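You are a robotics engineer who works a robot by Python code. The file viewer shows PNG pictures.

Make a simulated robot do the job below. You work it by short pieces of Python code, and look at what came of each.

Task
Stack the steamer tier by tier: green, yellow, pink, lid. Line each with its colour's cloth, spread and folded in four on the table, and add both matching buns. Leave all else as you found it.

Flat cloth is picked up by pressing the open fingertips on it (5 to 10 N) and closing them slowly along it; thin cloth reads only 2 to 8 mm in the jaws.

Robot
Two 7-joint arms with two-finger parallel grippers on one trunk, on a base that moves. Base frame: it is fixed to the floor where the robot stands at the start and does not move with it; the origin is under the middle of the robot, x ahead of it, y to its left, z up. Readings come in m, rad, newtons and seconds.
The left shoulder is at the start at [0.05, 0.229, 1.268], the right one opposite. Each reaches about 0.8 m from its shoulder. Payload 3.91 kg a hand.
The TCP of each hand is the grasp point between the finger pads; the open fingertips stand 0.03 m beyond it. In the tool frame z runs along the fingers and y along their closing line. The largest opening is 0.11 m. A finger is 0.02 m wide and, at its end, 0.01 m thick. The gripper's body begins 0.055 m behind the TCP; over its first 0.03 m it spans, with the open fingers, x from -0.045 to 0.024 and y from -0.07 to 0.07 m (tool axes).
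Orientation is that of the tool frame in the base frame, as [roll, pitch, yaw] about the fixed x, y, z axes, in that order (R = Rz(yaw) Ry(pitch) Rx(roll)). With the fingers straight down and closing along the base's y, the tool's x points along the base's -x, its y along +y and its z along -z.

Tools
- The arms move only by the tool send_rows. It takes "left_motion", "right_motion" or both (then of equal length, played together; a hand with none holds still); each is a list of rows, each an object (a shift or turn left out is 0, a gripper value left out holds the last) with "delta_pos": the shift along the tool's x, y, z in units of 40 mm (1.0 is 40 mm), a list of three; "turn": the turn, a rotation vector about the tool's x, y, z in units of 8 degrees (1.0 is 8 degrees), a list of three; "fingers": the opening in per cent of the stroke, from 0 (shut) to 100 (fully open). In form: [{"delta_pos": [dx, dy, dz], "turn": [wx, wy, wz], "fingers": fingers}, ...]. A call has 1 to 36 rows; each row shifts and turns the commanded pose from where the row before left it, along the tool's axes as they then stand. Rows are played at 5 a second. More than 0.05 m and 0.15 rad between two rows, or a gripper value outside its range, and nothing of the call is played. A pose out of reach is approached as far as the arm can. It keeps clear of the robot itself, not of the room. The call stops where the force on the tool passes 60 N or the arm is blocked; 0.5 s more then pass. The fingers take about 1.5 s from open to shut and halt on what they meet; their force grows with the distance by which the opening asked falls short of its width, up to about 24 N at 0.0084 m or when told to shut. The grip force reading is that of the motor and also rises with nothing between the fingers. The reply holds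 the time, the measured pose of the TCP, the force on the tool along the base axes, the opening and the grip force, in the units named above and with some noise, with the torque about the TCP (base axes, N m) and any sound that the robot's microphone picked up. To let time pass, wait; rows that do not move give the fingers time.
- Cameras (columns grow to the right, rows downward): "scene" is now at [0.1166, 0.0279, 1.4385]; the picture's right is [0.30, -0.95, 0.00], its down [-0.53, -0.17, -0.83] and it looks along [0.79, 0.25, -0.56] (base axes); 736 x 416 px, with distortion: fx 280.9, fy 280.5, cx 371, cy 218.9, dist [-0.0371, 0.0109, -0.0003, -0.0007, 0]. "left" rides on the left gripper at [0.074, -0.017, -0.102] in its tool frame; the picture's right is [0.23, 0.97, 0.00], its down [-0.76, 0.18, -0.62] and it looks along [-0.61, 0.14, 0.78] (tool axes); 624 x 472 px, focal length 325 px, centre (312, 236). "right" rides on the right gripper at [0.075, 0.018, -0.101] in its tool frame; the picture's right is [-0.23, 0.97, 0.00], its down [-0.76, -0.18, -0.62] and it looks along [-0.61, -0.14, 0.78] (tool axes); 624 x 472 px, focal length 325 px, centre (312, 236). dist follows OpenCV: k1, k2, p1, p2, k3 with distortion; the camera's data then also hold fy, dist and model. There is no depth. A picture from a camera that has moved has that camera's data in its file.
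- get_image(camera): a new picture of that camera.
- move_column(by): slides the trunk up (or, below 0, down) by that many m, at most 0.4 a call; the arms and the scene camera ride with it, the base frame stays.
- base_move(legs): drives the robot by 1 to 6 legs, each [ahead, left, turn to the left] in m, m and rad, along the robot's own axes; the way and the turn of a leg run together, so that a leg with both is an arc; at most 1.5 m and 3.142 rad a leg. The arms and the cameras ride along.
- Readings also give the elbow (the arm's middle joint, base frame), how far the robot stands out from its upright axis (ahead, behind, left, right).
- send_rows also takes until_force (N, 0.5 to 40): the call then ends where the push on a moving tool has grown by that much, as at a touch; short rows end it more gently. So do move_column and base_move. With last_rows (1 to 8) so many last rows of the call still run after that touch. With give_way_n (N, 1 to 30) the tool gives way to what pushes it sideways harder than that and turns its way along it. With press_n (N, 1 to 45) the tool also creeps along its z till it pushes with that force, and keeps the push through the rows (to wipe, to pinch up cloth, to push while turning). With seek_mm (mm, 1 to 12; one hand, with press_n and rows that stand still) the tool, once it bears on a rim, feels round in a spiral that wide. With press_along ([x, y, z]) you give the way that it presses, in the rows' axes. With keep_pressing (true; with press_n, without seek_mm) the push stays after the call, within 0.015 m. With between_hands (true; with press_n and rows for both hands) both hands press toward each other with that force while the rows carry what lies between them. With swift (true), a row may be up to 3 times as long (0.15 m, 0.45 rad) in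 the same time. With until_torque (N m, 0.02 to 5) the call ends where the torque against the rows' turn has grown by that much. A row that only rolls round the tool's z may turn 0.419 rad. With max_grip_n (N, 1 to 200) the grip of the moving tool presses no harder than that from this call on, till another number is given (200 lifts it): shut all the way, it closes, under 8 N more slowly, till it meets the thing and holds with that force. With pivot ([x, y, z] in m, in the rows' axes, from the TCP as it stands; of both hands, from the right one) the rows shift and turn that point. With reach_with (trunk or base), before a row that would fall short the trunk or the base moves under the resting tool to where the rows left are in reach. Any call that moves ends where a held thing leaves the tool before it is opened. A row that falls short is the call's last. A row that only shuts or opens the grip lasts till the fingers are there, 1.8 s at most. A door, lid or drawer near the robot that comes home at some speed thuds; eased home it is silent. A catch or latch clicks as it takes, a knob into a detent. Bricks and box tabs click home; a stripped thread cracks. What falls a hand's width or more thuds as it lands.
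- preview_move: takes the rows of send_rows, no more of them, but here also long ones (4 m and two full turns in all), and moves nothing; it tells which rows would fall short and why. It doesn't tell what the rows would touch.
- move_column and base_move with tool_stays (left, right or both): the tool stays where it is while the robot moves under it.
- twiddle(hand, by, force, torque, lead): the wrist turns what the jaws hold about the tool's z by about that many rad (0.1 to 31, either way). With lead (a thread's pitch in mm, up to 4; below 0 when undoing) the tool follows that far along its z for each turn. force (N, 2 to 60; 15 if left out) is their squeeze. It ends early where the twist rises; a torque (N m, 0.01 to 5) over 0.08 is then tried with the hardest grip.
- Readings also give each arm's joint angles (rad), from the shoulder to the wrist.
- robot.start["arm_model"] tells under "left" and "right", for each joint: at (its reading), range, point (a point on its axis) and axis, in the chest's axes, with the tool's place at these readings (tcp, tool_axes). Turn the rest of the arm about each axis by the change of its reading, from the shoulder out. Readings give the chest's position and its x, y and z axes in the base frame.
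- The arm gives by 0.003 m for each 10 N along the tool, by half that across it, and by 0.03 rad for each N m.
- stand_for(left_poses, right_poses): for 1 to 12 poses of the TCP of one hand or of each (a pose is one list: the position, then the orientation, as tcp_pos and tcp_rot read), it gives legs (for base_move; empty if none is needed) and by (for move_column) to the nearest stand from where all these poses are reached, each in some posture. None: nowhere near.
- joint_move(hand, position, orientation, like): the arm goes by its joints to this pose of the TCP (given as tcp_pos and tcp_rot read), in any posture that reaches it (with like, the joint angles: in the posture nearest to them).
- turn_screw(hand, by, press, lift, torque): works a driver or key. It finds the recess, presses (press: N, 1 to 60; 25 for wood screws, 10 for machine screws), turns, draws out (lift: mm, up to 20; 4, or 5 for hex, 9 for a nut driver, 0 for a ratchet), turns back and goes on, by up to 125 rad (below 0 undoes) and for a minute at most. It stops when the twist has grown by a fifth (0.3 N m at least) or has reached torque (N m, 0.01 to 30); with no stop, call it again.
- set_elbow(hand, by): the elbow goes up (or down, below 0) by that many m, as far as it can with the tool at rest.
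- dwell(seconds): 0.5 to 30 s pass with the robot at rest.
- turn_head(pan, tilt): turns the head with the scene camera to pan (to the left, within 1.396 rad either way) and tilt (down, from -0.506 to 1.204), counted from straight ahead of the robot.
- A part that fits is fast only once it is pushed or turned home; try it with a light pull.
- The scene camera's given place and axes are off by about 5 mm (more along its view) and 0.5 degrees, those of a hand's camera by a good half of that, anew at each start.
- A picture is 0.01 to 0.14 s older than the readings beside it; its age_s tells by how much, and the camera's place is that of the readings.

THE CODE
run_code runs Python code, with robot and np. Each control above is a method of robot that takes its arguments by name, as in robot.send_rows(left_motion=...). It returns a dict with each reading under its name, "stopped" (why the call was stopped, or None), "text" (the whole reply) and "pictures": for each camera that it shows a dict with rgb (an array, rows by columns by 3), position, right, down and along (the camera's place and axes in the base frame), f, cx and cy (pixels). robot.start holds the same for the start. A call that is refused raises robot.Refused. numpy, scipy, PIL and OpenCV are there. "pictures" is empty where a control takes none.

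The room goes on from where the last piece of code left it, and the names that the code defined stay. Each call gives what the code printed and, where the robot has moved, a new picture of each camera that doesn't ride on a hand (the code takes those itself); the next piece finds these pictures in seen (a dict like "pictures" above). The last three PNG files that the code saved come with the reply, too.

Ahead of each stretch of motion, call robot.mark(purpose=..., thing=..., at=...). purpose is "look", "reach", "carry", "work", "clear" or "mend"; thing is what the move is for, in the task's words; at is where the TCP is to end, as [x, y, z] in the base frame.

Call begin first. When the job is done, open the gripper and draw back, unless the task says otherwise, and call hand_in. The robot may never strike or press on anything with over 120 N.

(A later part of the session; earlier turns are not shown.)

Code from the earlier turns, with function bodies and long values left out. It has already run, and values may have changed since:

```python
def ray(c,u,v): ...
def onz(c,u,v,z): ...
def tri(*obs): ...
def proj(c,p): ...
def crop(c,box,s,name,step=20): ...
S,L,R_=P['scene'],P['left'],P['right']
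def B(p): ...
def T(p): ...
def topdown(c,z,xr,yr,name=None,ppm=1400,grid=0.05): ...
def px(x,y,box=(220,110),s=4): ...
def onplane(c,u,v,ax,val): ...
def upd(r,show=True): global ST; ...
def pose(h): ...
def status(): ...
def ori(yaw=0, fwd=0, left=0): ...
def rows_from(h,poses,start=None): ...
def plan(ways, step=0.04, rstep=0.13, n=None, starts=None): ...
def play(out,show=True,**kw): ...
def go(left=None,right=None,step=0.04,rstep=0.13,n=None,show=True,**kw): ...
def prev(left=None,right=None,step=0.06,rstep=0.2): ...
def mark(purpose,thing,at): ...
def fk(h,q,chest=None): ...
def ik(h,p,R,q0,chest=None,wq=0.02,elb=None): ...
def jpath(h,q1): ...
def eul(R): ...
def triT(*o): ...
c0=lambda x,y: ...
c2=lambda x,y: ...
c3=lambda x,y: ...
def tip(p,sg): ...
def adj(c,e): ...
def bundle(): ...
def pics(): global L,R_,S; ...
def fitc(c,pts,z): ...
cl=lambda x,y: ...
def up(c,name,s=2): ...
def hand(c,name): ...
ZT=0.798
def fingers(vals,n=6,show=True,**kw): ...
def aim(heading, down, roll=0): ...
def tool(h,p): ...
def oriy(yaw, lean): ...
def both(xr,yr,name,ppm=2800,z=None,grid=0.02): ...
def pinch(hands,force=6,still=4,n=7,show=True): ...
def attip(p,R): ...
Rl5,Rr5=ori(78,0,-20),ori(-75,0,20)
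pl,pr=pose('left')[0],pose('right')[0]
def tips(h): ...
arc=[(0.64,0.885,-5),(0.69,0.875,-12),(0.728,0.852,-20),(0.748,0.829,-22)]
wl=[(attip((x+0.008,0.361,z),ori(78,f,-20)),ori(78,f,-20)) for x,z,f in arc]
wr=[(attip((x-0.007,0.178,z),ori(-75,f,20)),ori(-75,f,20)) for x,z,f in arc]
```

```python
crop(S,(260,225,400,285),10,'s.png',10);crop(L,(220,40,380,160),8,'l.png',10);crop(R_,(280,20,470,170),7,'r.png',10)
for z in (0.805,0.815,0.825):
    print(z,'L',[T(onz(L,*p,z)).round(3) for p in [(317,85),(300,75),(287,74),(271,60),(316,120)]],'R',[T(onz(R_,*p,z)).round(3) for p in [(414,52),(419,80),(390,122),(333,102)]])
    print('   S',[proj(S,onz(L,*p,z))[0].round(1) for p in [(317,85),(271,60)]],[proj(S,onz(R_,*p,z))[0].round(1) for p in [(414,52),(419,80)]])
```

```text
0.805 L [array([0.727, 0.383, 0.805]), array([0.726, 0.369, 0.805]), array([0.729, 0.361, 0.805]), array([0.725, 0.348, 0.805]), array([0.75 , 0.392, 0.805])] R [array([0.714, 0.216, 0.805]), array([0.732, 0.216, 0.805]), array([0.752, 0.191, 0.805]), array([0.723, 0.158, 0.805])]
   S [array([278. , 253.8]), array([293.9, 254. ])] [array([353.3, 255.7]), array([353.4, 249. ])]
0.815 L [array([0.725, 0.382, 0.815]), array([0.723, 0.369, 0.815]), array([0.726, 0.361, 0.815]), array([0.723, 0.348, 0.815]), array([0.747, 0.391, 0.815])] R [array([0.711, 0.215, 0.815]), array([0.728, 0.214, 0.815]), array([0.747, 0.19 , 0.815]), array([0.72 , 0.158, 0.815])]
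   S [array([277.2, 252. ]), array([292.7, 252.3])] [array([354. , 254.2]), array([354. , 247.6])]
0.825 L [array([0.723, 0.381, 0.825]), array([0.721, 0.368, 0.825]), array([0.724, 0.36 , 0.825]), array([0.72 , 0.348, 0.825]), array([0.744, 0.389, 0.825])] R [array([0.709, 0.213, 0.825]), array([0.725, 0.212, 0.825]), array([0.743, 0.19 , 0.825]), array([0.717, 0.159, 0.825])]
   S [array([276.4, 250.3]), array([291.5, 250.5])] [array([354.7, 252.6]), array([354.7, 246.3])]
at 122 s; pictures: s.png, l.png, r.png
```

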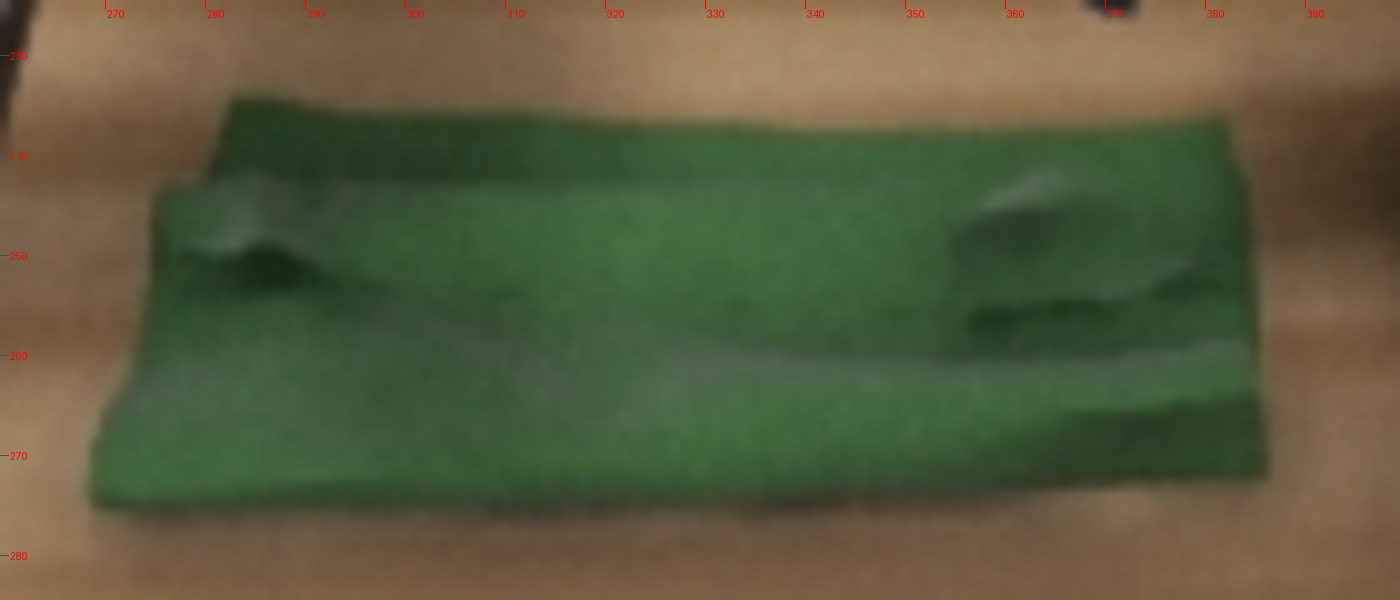

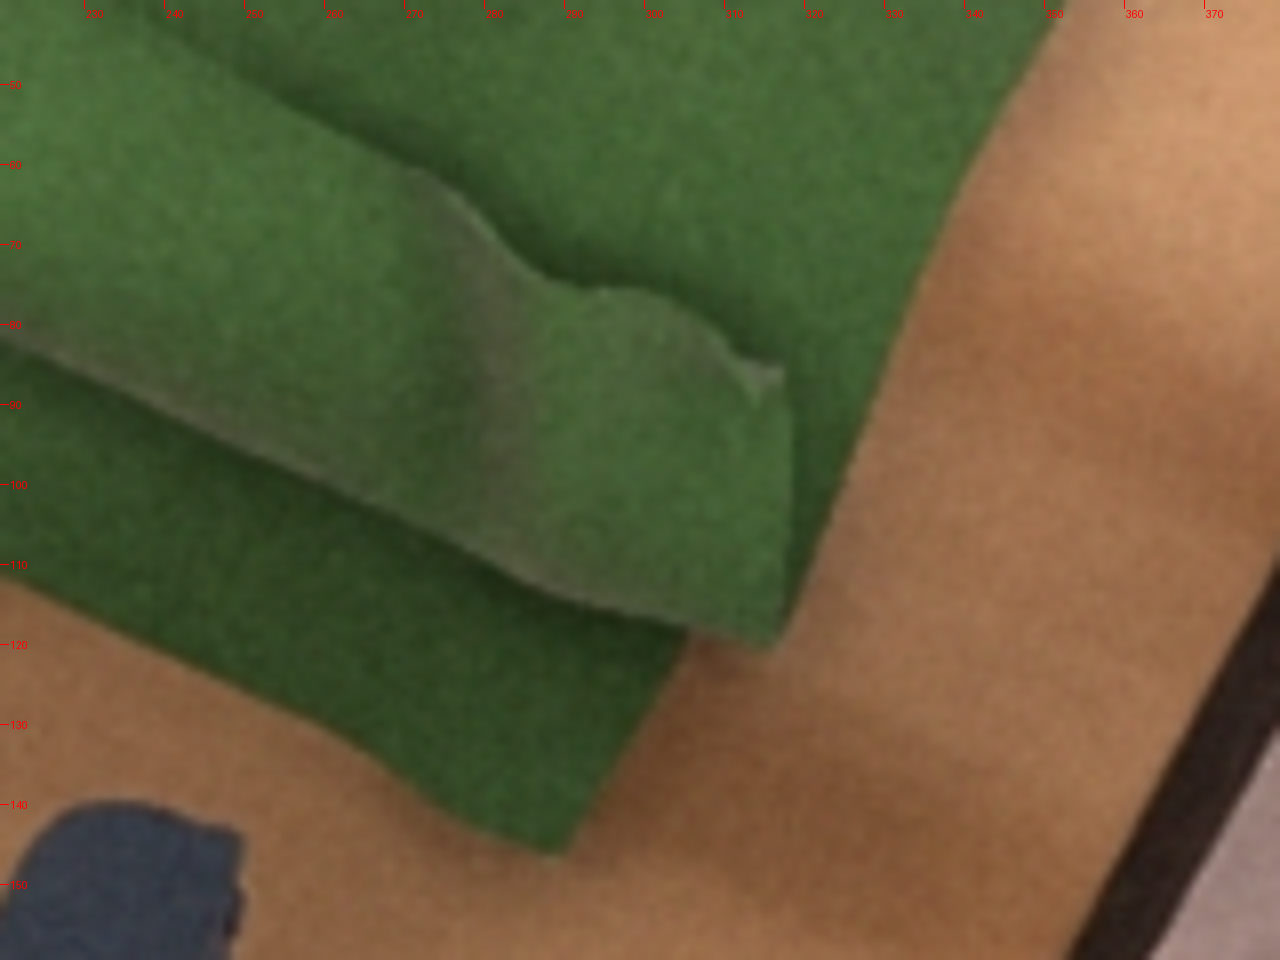

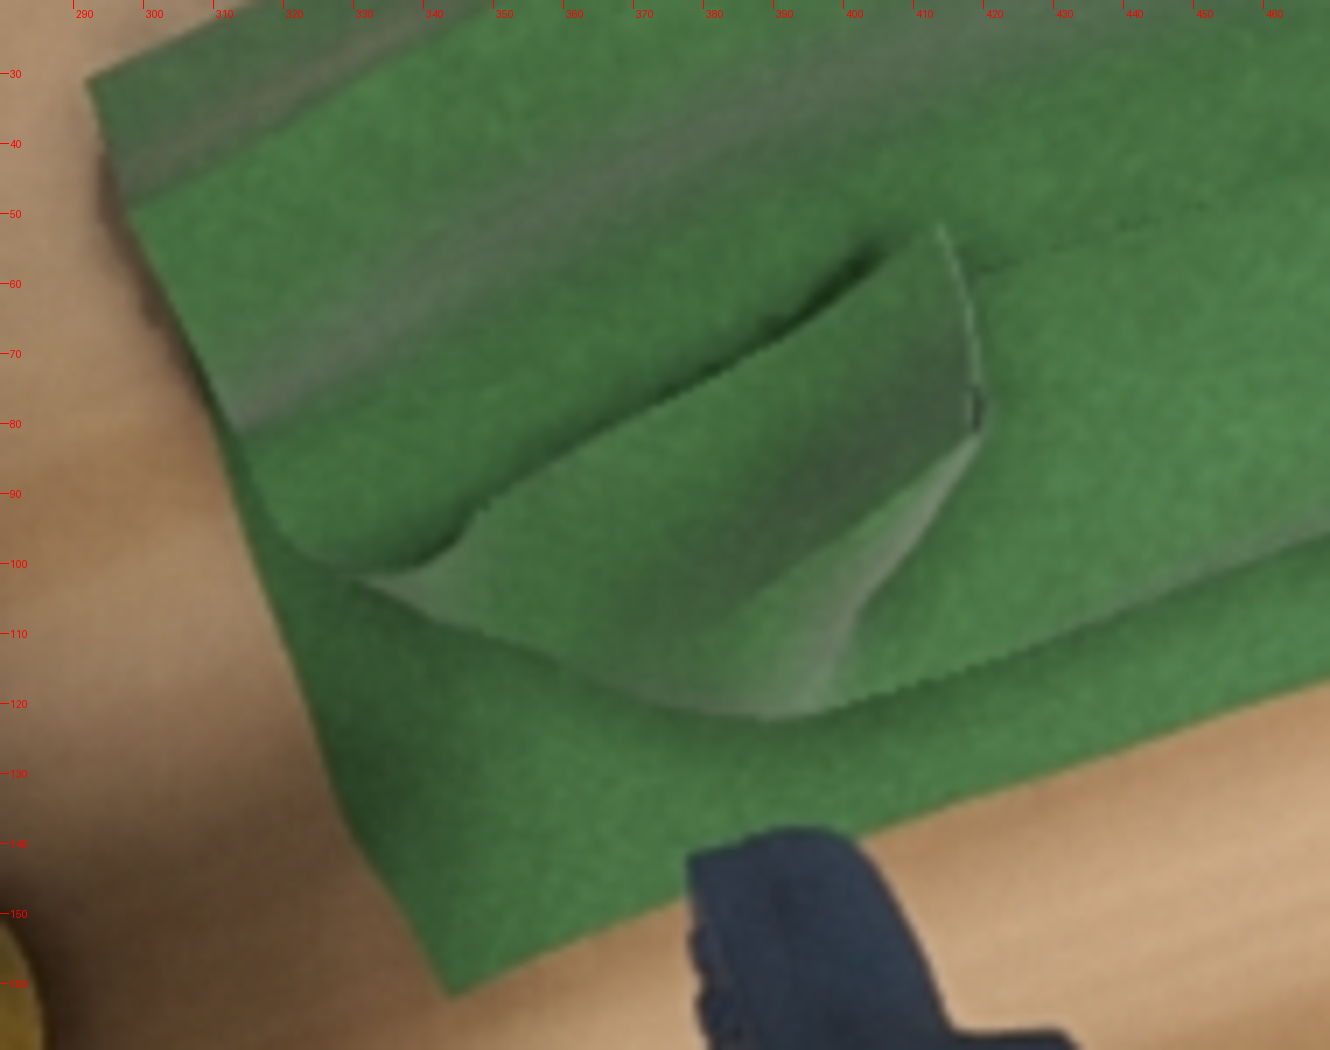

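```python
Rl,Rr=ori(-90,45),ori(90,45)
wl=[((0.69,0.378,0.92),ori(-45,25),0.03),(attip((0.695,0.372,0.838),Rl),Rl,0.024)]
wr=[((0.68,0.18,0.92),ori(45,25),0.03),(attip((0.685,0.2,0.838),Rr),Rr,0.024)]
prev(left=wl,right=wr)
mark('mend','green cloth',wr[-1][0])
go(left=wl,right=wr,step=0.025)
pics();hand(L,'l.png');hand(R_,'r.png')
```

```text
every row is in reach
["left joints allow a turn about the tool's z of: [3.665, -4.363]", "right joints allow a turn about the tool's z of: [3.665, -4.189]"]
t 126.2 stopped None base [0.2725 0.2   ] -0.001 chest z 1.1776
  left [0.6731 0.3722 0.8597] z [ 0.71 -0.   -0.71] y [ 0.71 -0.01  0.71] open 0.0242 gf 0.1 F [0.7 0.4 0.6] elb [0.545 0.639 1.133] q [ 1.42  0.8  -2.19  2.29  0.16 -1.32  0.37]
  right [0.6641 0.2002 0.8596] z [ 0.71  0.   -0.71] y [-0.71  0.   -0.71] open 0.0239 gf 0.0 F [ 0.   0.  -0.2] elb [ 0.633 -0.027  1.163] q [ 1.56  0.04 -2.22  2.02  0.57 -1.47  0.74]
at 126 s; pictures: scene, l.png, r.png
```

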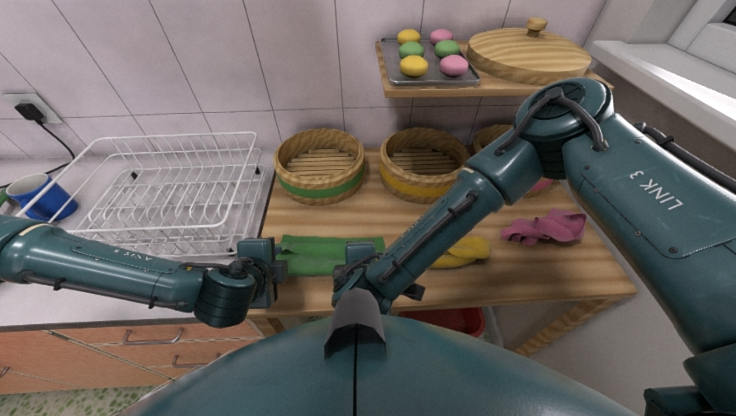

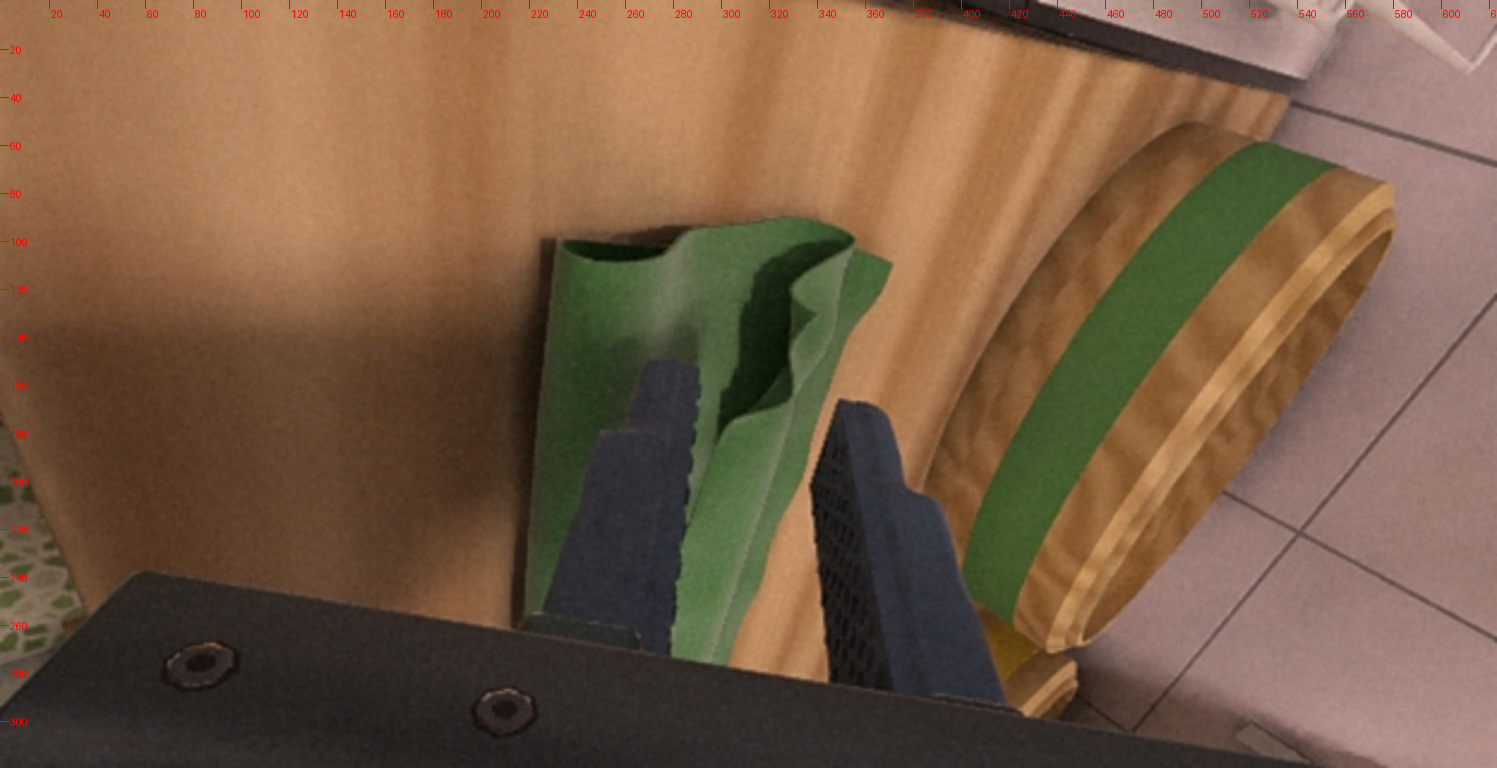

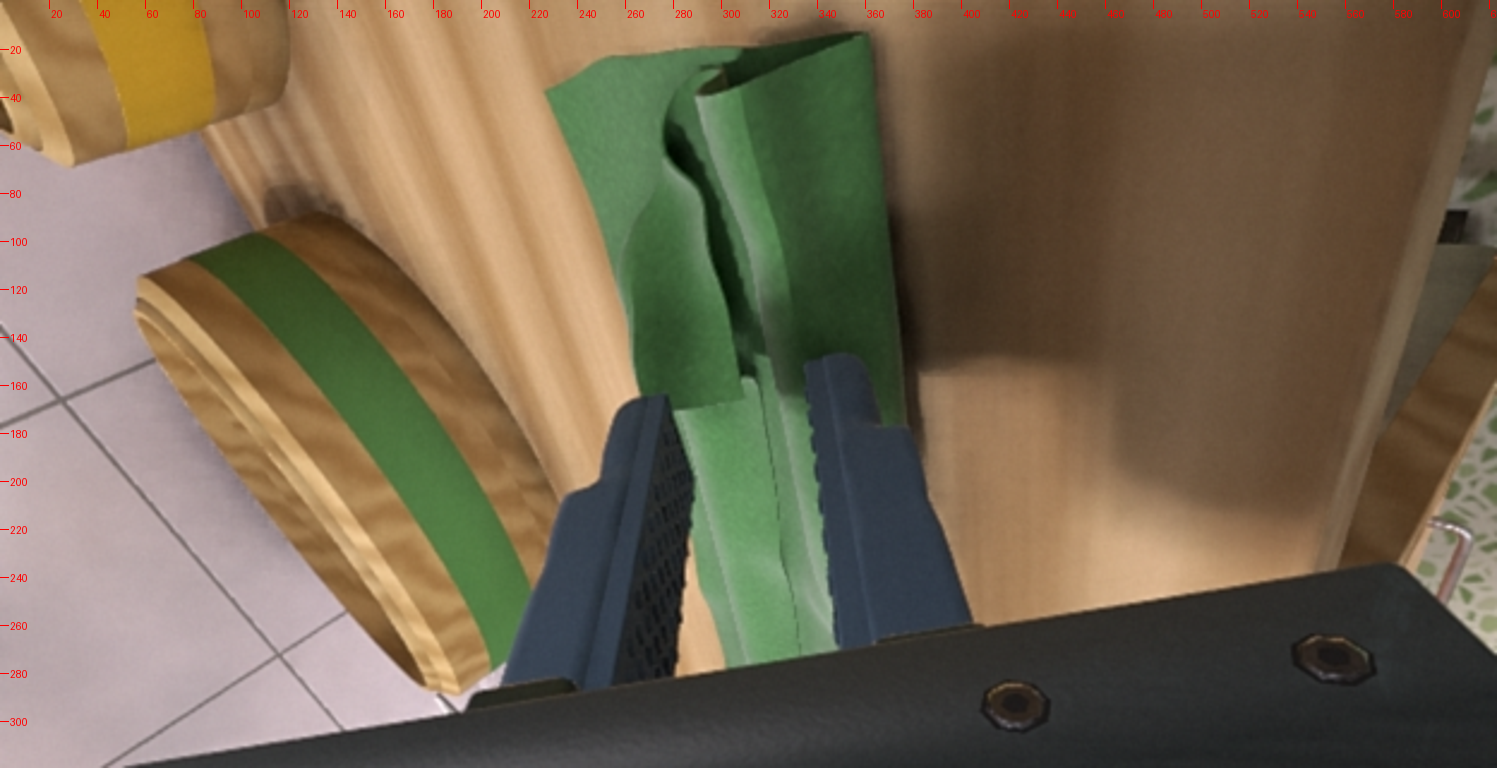

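```python
HIST=[]
_p=pics
def pics():
    HIST.append((S,L,R_));return _p()
for z in (0.805,0.81,0.815,0.82,0.825,0.83):
    print(z,'L',[T(onz(L,*p,z)).round(3)[:2] for p in [(339,131),(329,120),(329,150),(327,167)]],'R',[T(onz(R_,*p,z)).round(3)[:2] for p in [(310,167),(280,170),(292,88),(289,40),(325,150)]])
crop(R_,(240,60,360,220),7,'r.png',10);crop(L,(270,70,390,210),7,'l.png',10)
```

```text
0.805 L [array([0.749, 0.374]), array([0.737, 0.382]), array([0.744, 0.362]), array([0.747, 0.35 ])] R [array([0.721, 0.215]), array([0.754, 0.224]), array([0.719, 0.169]), array([0.713, 0.148]), array([0.705, 0.202])]
0.81 L [array([0.742, 0.377]), array([0.73 , 0.385]), array([0.738, 0.366]), array([0.74 , 0.354])] R [array([0.715, 0.211]), array([0.747, 0.22 ]), array([0.713, 0.167]), array([0.707, 0.147]), array([0.699, 0.198])]
0.815 L [array([0.735, 0.38 ]), array([0.724, 0.388]), array([0.731, 0.369]), array([0.733, 0.358])] R [array([0.709, 0.208]), array([0.739, 0.216]), array([0.707, 0.165]), array([0.701, 0.146]), array([0.694, 0.195])]
0.82 L [array([0.728, 0.383]), array([0.717, 0.39 ]), array([0.724, 0.373]), array([0.726, 0.362])] R [array([0.702, 0.204]), array([0.731, 0.211]), array([0.701, 0.164]), array([0.695, 0.145]), array([0.688, 0.192])]
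0.825 L [array([0.721, 0.386]), array([0.711, 0.393]), array([0.717, 0.376]), array([0.719, 0.366])] R [array([0.696, 0.2  ]), array([0.723, 0.207]), array([0.694, 0.162]), array([0.689, 0.144]), array([0.682, 0.188])]
0.83 L [array([0.714, 0.389]), array([0.704, 0.396]), array([0.71, 0.38]), array([0.713, 0.37 ])] R [array([0.69 , 0.196]), array([0.715, 0.203]), array([0.688, 0.16 ]), array([0.683, 0.143]), array([0.677, 0.185])]
at 126 s; pictures: r.png, l.png
```

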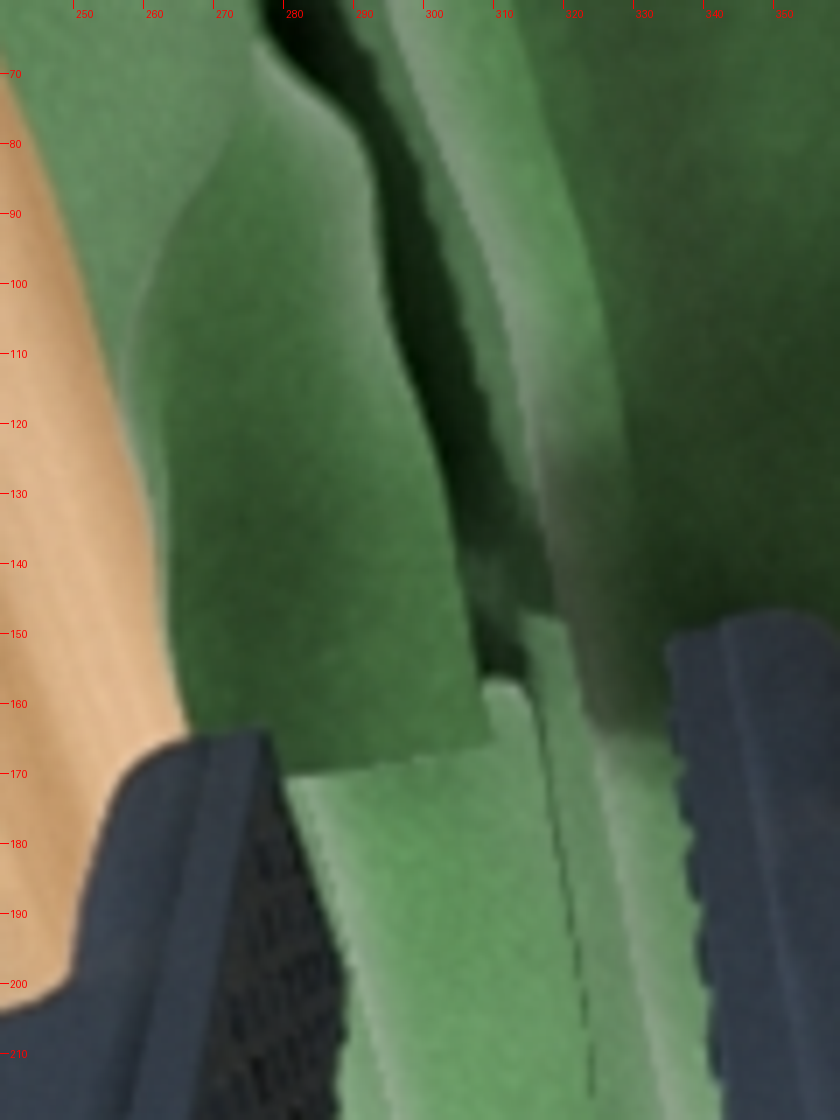

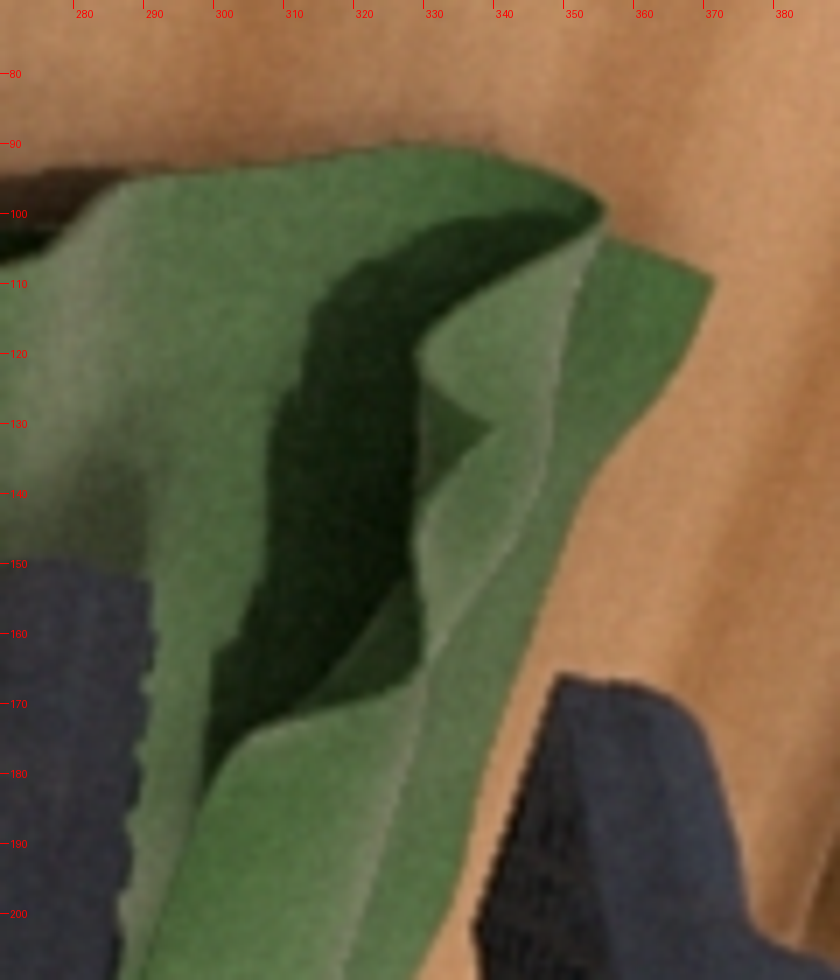

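```python
Rl,Rr=ori(-90,50),ori(90,8)
wl=[(attip((0.715,0.375,0.825),Rl),Rl,0.015),(attip((0.7335,0.375,0.8165),Rl),Rl,0.015)]
wr=[(attip((0.718,0.211,0.84),ori(90,15)),ori(90,15),0.028),(attip((0.721,0.211,0.811),Rr),Rr,0.028)]
prev(left=wl,right=wr)
mark('mend','green cloth',wr[-1][0])
go(left=wl,right=wr,step=0.008,rstep=0.1)
pics();hand(L,'l.png');hand(R_,'r.png')
```

```text
every row is in reach
["left joints allow a turn about the tool's z of: [3.665, -4.363]", "right joints allow a turn about the tool's z of: [3.142, -2.793]"]
t 128.9 stopped None base [0.2725 0.2   ] -0.001 chest z 1.1806
  left [0.7115 0.3748 0.8356] z [ 0.76  0.   -0.65] y [0.65 0.01 0.76] open 0.0152 gf 0.0 F [0.1 0.2 0.9] elb [0.55  0.629 1.117] q [ 1.35  0.76 -2.17  2.11  0.04 -1.24  0.42]
  right [0.7159 0.2107 0.84  ] z [ 0.14  0.   -0.99] y [-0.99 -0.   -0.14] open 0.0279 gf 0.0 F [ 0.1 -0.3 -0.4] elb [ 0.632 -0.054  1.158] q [ 1.52  0.14 -2.01  1.55  1.38 -1.11 -0.08]
at 129 s; pictures: scene, l.png, r.png
```

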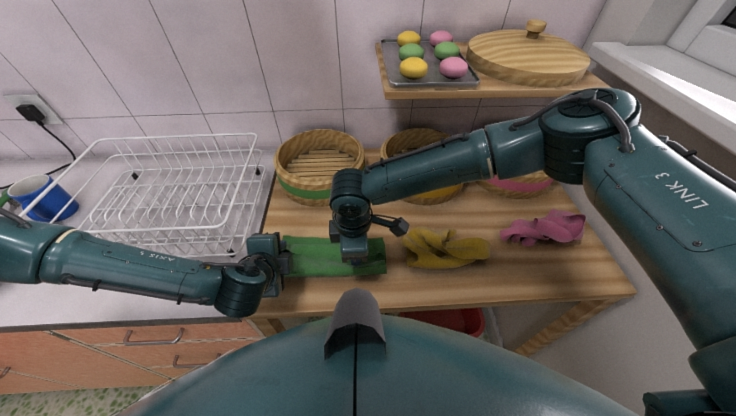

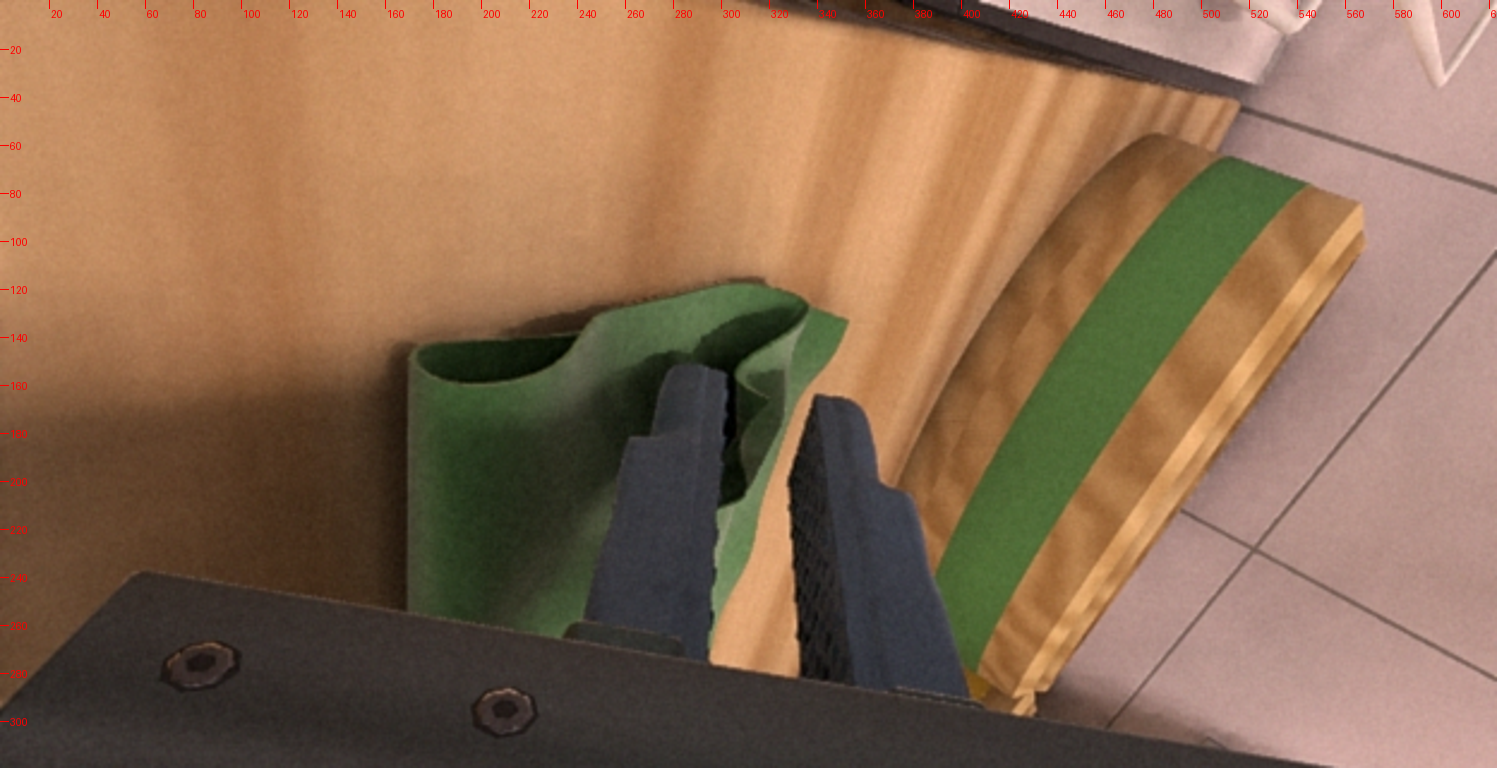

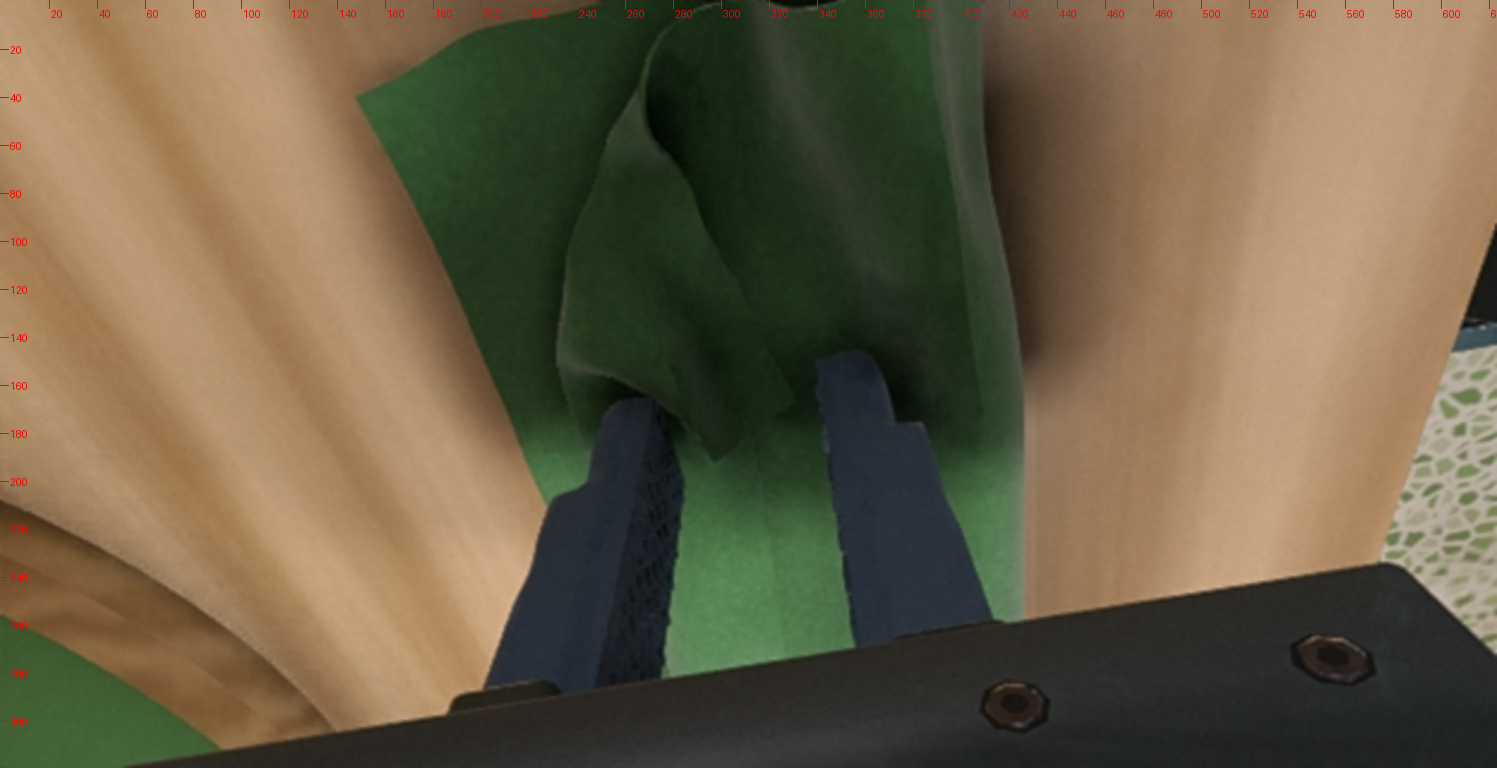

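```python
pl,pr=pose('left')[0],pose('right')[0]
mark('mend','green cloth',[0.785,0.17,0.85])
go(left=[(pl+[0.002,0,-0.0005],None,0)],right=[(pr+[0,-0.005,0],None,0)],n=3,show=False)
r=upd(robot.send_rows(left_motion=[{'fingers':0}]*2,right_motion=[{'fingers':0}]*2))
pics();hand(L,'l.png');hand(R_,'r.png')
```

```text
["left joints allow a turn about the tool's z of: [3.665, -4.363]", "right joints allow a turn about the tool's z of: [3.142, -2.793]"]
t 130.4 stopped None base [0.2725 0.2   ] -0.001 chest z 1.1806
  left [0.713  0.3751 0.8352] z [ 0.76  0.   -0.65] y [0.65 0.01 0.76] open 0.0016 gf 23.9 F [0.4 0.  0.7] elb [0.55  0.629 1.117] q [ 1.35  0.75 -2.17  2.11  0.04 -1.24  0.42]
  right [0.7169 0.2056 0.8406] z [ 0.14  0.   -0.99] y [-0.99 -0.   -0.14] open 0.0018 gf 23.8 F [-0.1  0.  -0.4] elb [ 0.632 -0.059  1.159] q [ 1.53  0.16 -2.01  1.56  1.38 -1.11 -0.08]
at 130 s; pictures: scene, l.png, r.png
```

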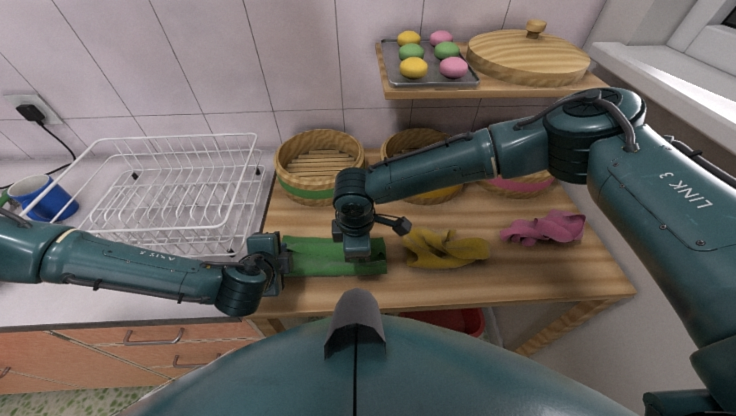

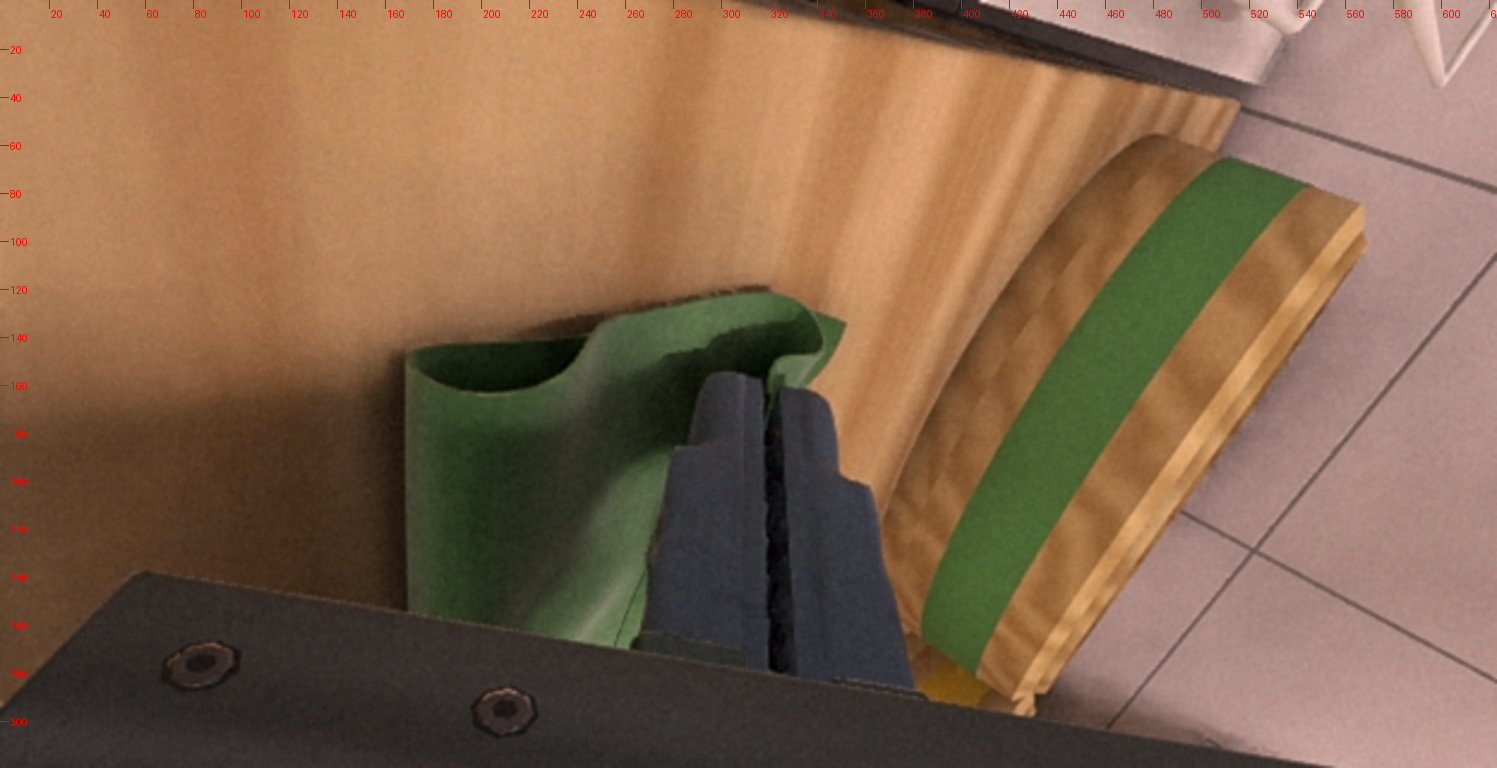

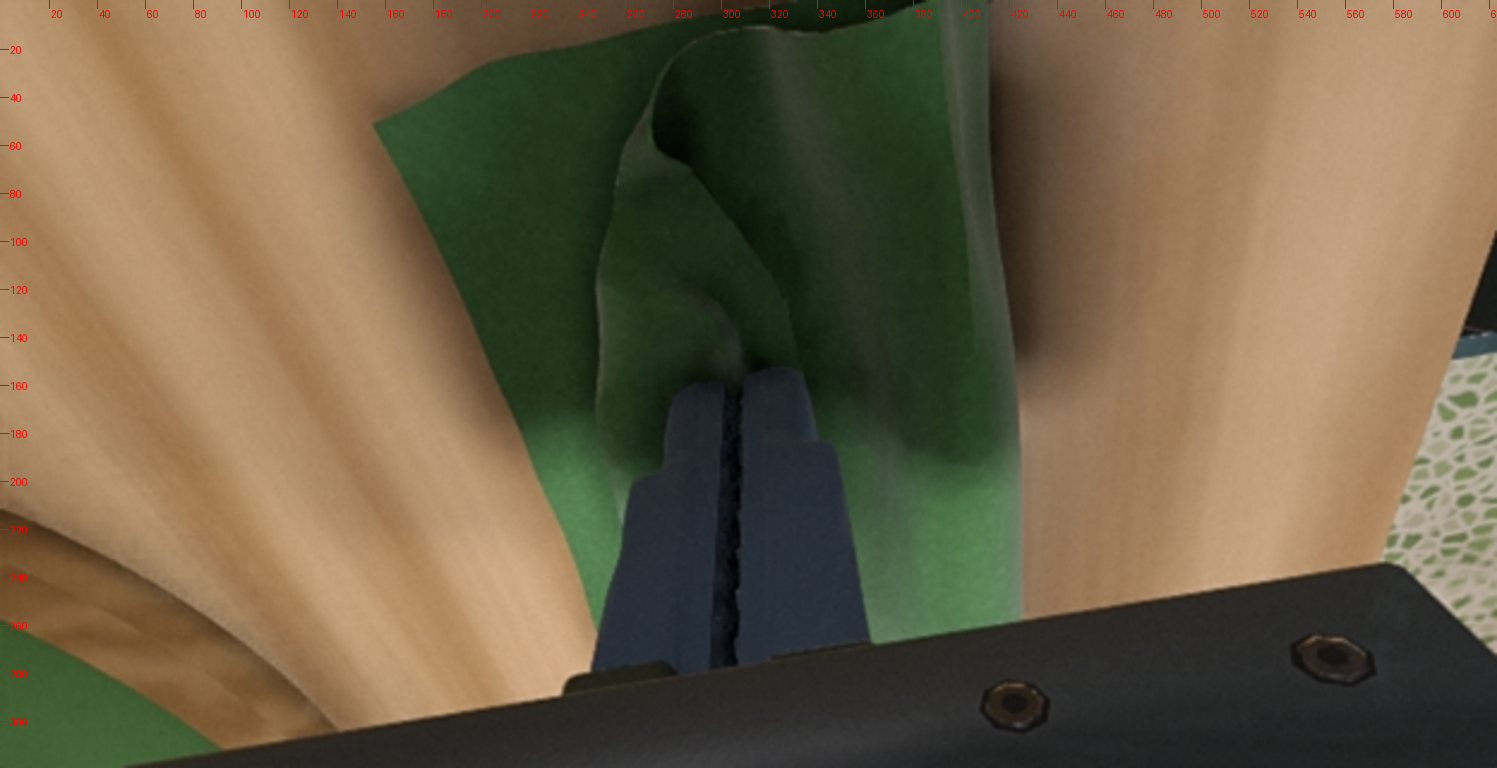

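```python
wl=[(attip((0.738,0.38,0.848),ori(-90,30)),ori(-90,30)),(attip((0.755,0.383,0.848),ori(-90,0)),ori(-90,0))]
wr=[(attip((0.728,0.19,0.848),ori(95,5)),ori(95,5)),(attip((0.745,0.177,0.848),ori(105,-5)),ori(105,-5))]
prev(left=wl,right=wr)
go(left=wl,right=wr,step=0.01,rstep=0.1)
pics();hand(L,'l.png');hand(R_,'r.png');crop(S,(260,215,400,285),10,'s.png',10)
```

```text
every row is in reach
["left joints allow a turn about the tool's z of: [2.269, -3.665]", "right joints allow a turn about the tool's z of: [3.84, -2.269]"]
t 133.0 stopped None base [0.2725 0.2   ] -0.001 chest z 1.179
  left [0.7549 0.3801 0.8785] z [ 0.   -0.01 -1.  ] y [ 1.   -0.01  0.  ] open 0.0016 gf 24.4 F [-0.3 -5.6 -0.2] elb [0.583 0.597 1.19 ] q [ 1.65  0.63 -2.03  1.62  1.62 -1.14 -0.61]
  right [0.7467 0.1793 0.8786] z [-0.08  0.01 -1.  ] y [-0.96 -0.26  0.08] open 0.0018 gf 24.3 F [ 0.4  4.7 -0.4] elb [ 0.63  -0.075  1.166] q [ 1.55  0.21 -1.9   1.37  1.7  -1.26 -0.7 ]
at 133 s; pictures: scene, l.png, r.png, s.png
```

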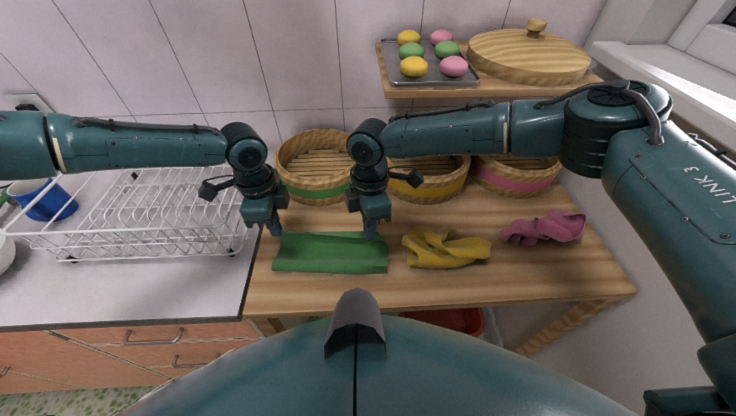

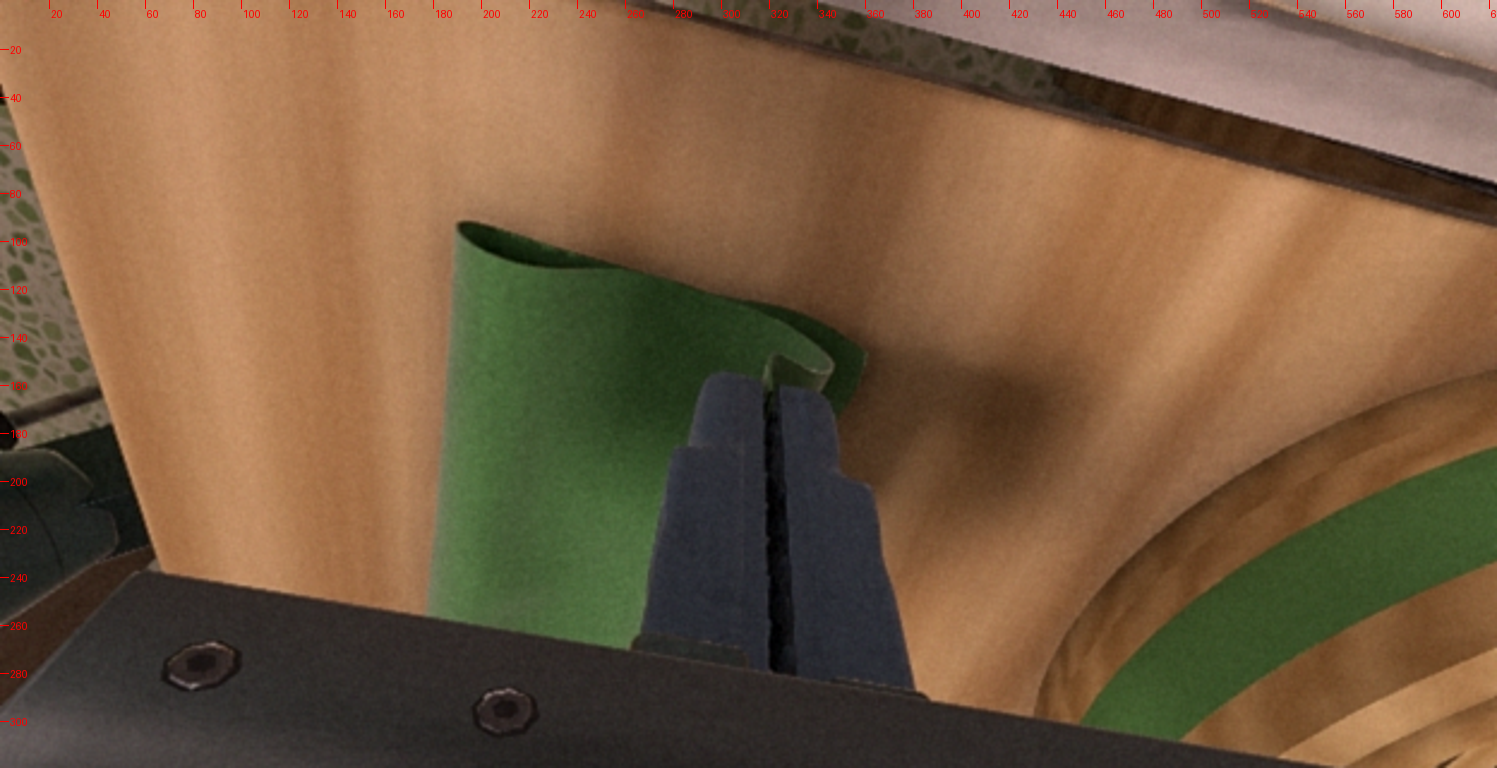

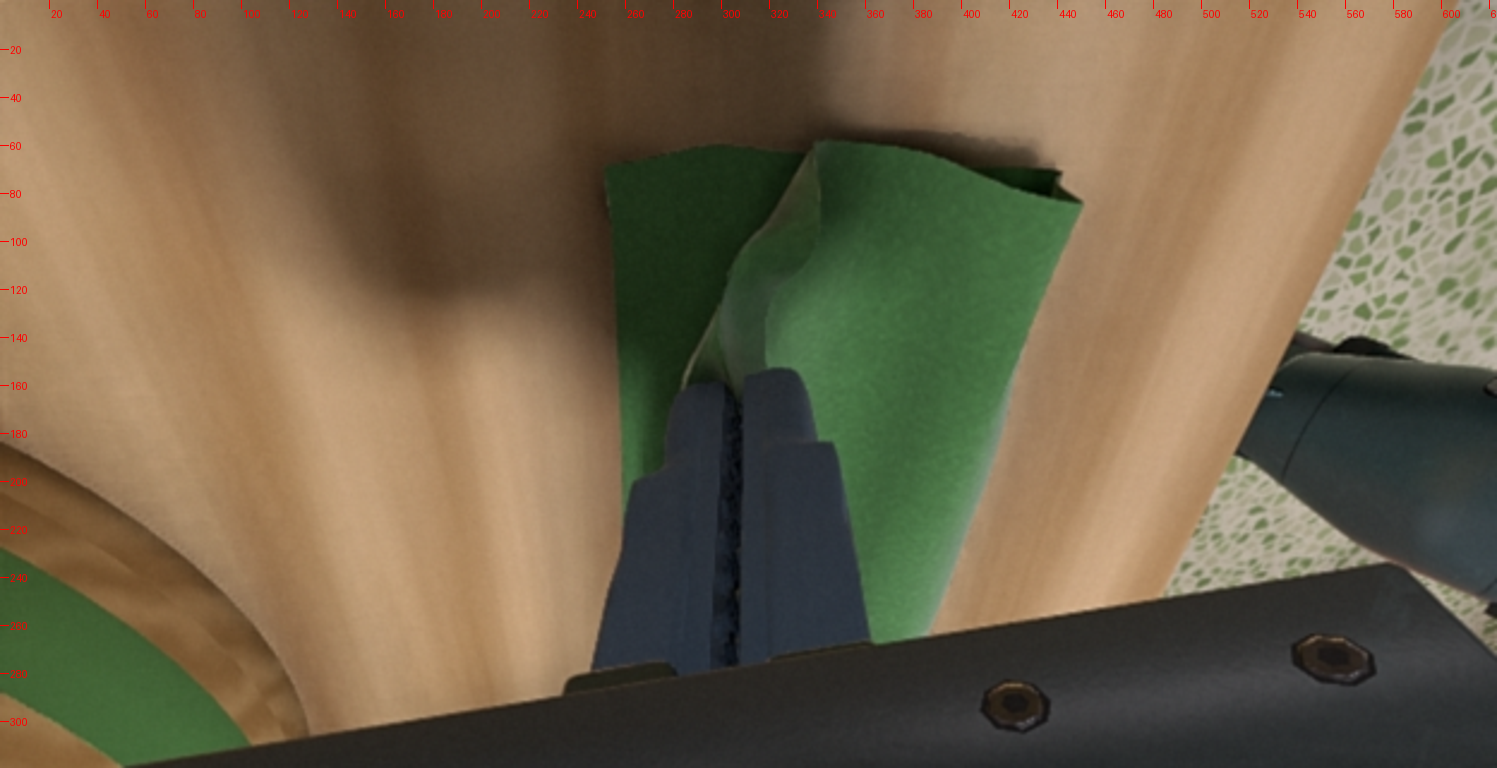

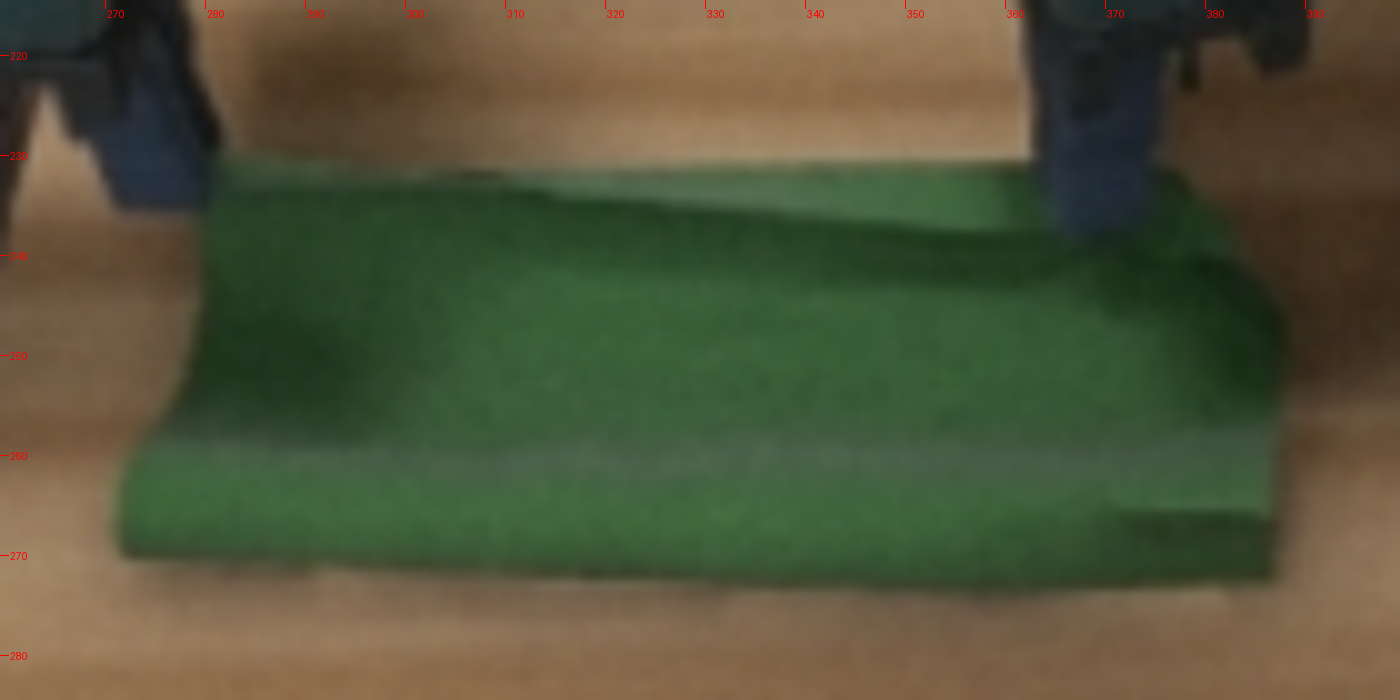

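```python
wl=[(attip((0.777,0.379,0.835),ori(-90,-5)),ori(-90,-5)),(attip((0.793,0.379,0.816),ori(-90,-8)),ori(-90,-8))]
wr=[(attip((0.762,0.181,0.835),ori(105,-13)),ori(105,-13)),(attip((0.775,0.181,0.816),ori(105,-20)),ori(105,-20))]
prev(left=wl,right=wr)
mark('work','green cloth',wr[-1][0])
go(left=wl,right=wr,step=0.01,rstep=0.1)
pics();hand(L,'l.png');hand(R_,'r.png');topdown(S,ZT,(0.62,0.86),(0.08,0.46),'s.png',ppm=2800,grid=0.02)
```

```text
every row is in reach
["left joints allow a turn about the tool's z of: [2.094, -4.014]", "right joints allow a turn about the tool's z of: [4.189, -1.745]"]
t 135.0 stopped None base [0.2725 0.2001] -0.001 chest z 1.1761
  left [0.7978 0.3802 0.8463] z [-0.14 -0.01 -0.99] y [ 0.99  0.   -0.14] open 0.0016 gf 23.9 F [-0.8 -4.2 -0.3] elb [0.608 0.548 1.157] q [ 1.53  0.45 -2.    1.21  1.81 -1.25 -0.88]
  right [0.7851 0.1805 0.8434] z [-0.35 -0.   -0.94] y [-0.91 -0.26  0.34] open 0.0018 gf 24.4 F [ 0.2  3.6 -0.2] elb [0.626 0.003 1.112] q [ 1.38 -0.04 -1.84  0.67  1.88 -1.53 -1.14]
at 135 s; pictures: scene, l.png, r.png, s.png
```

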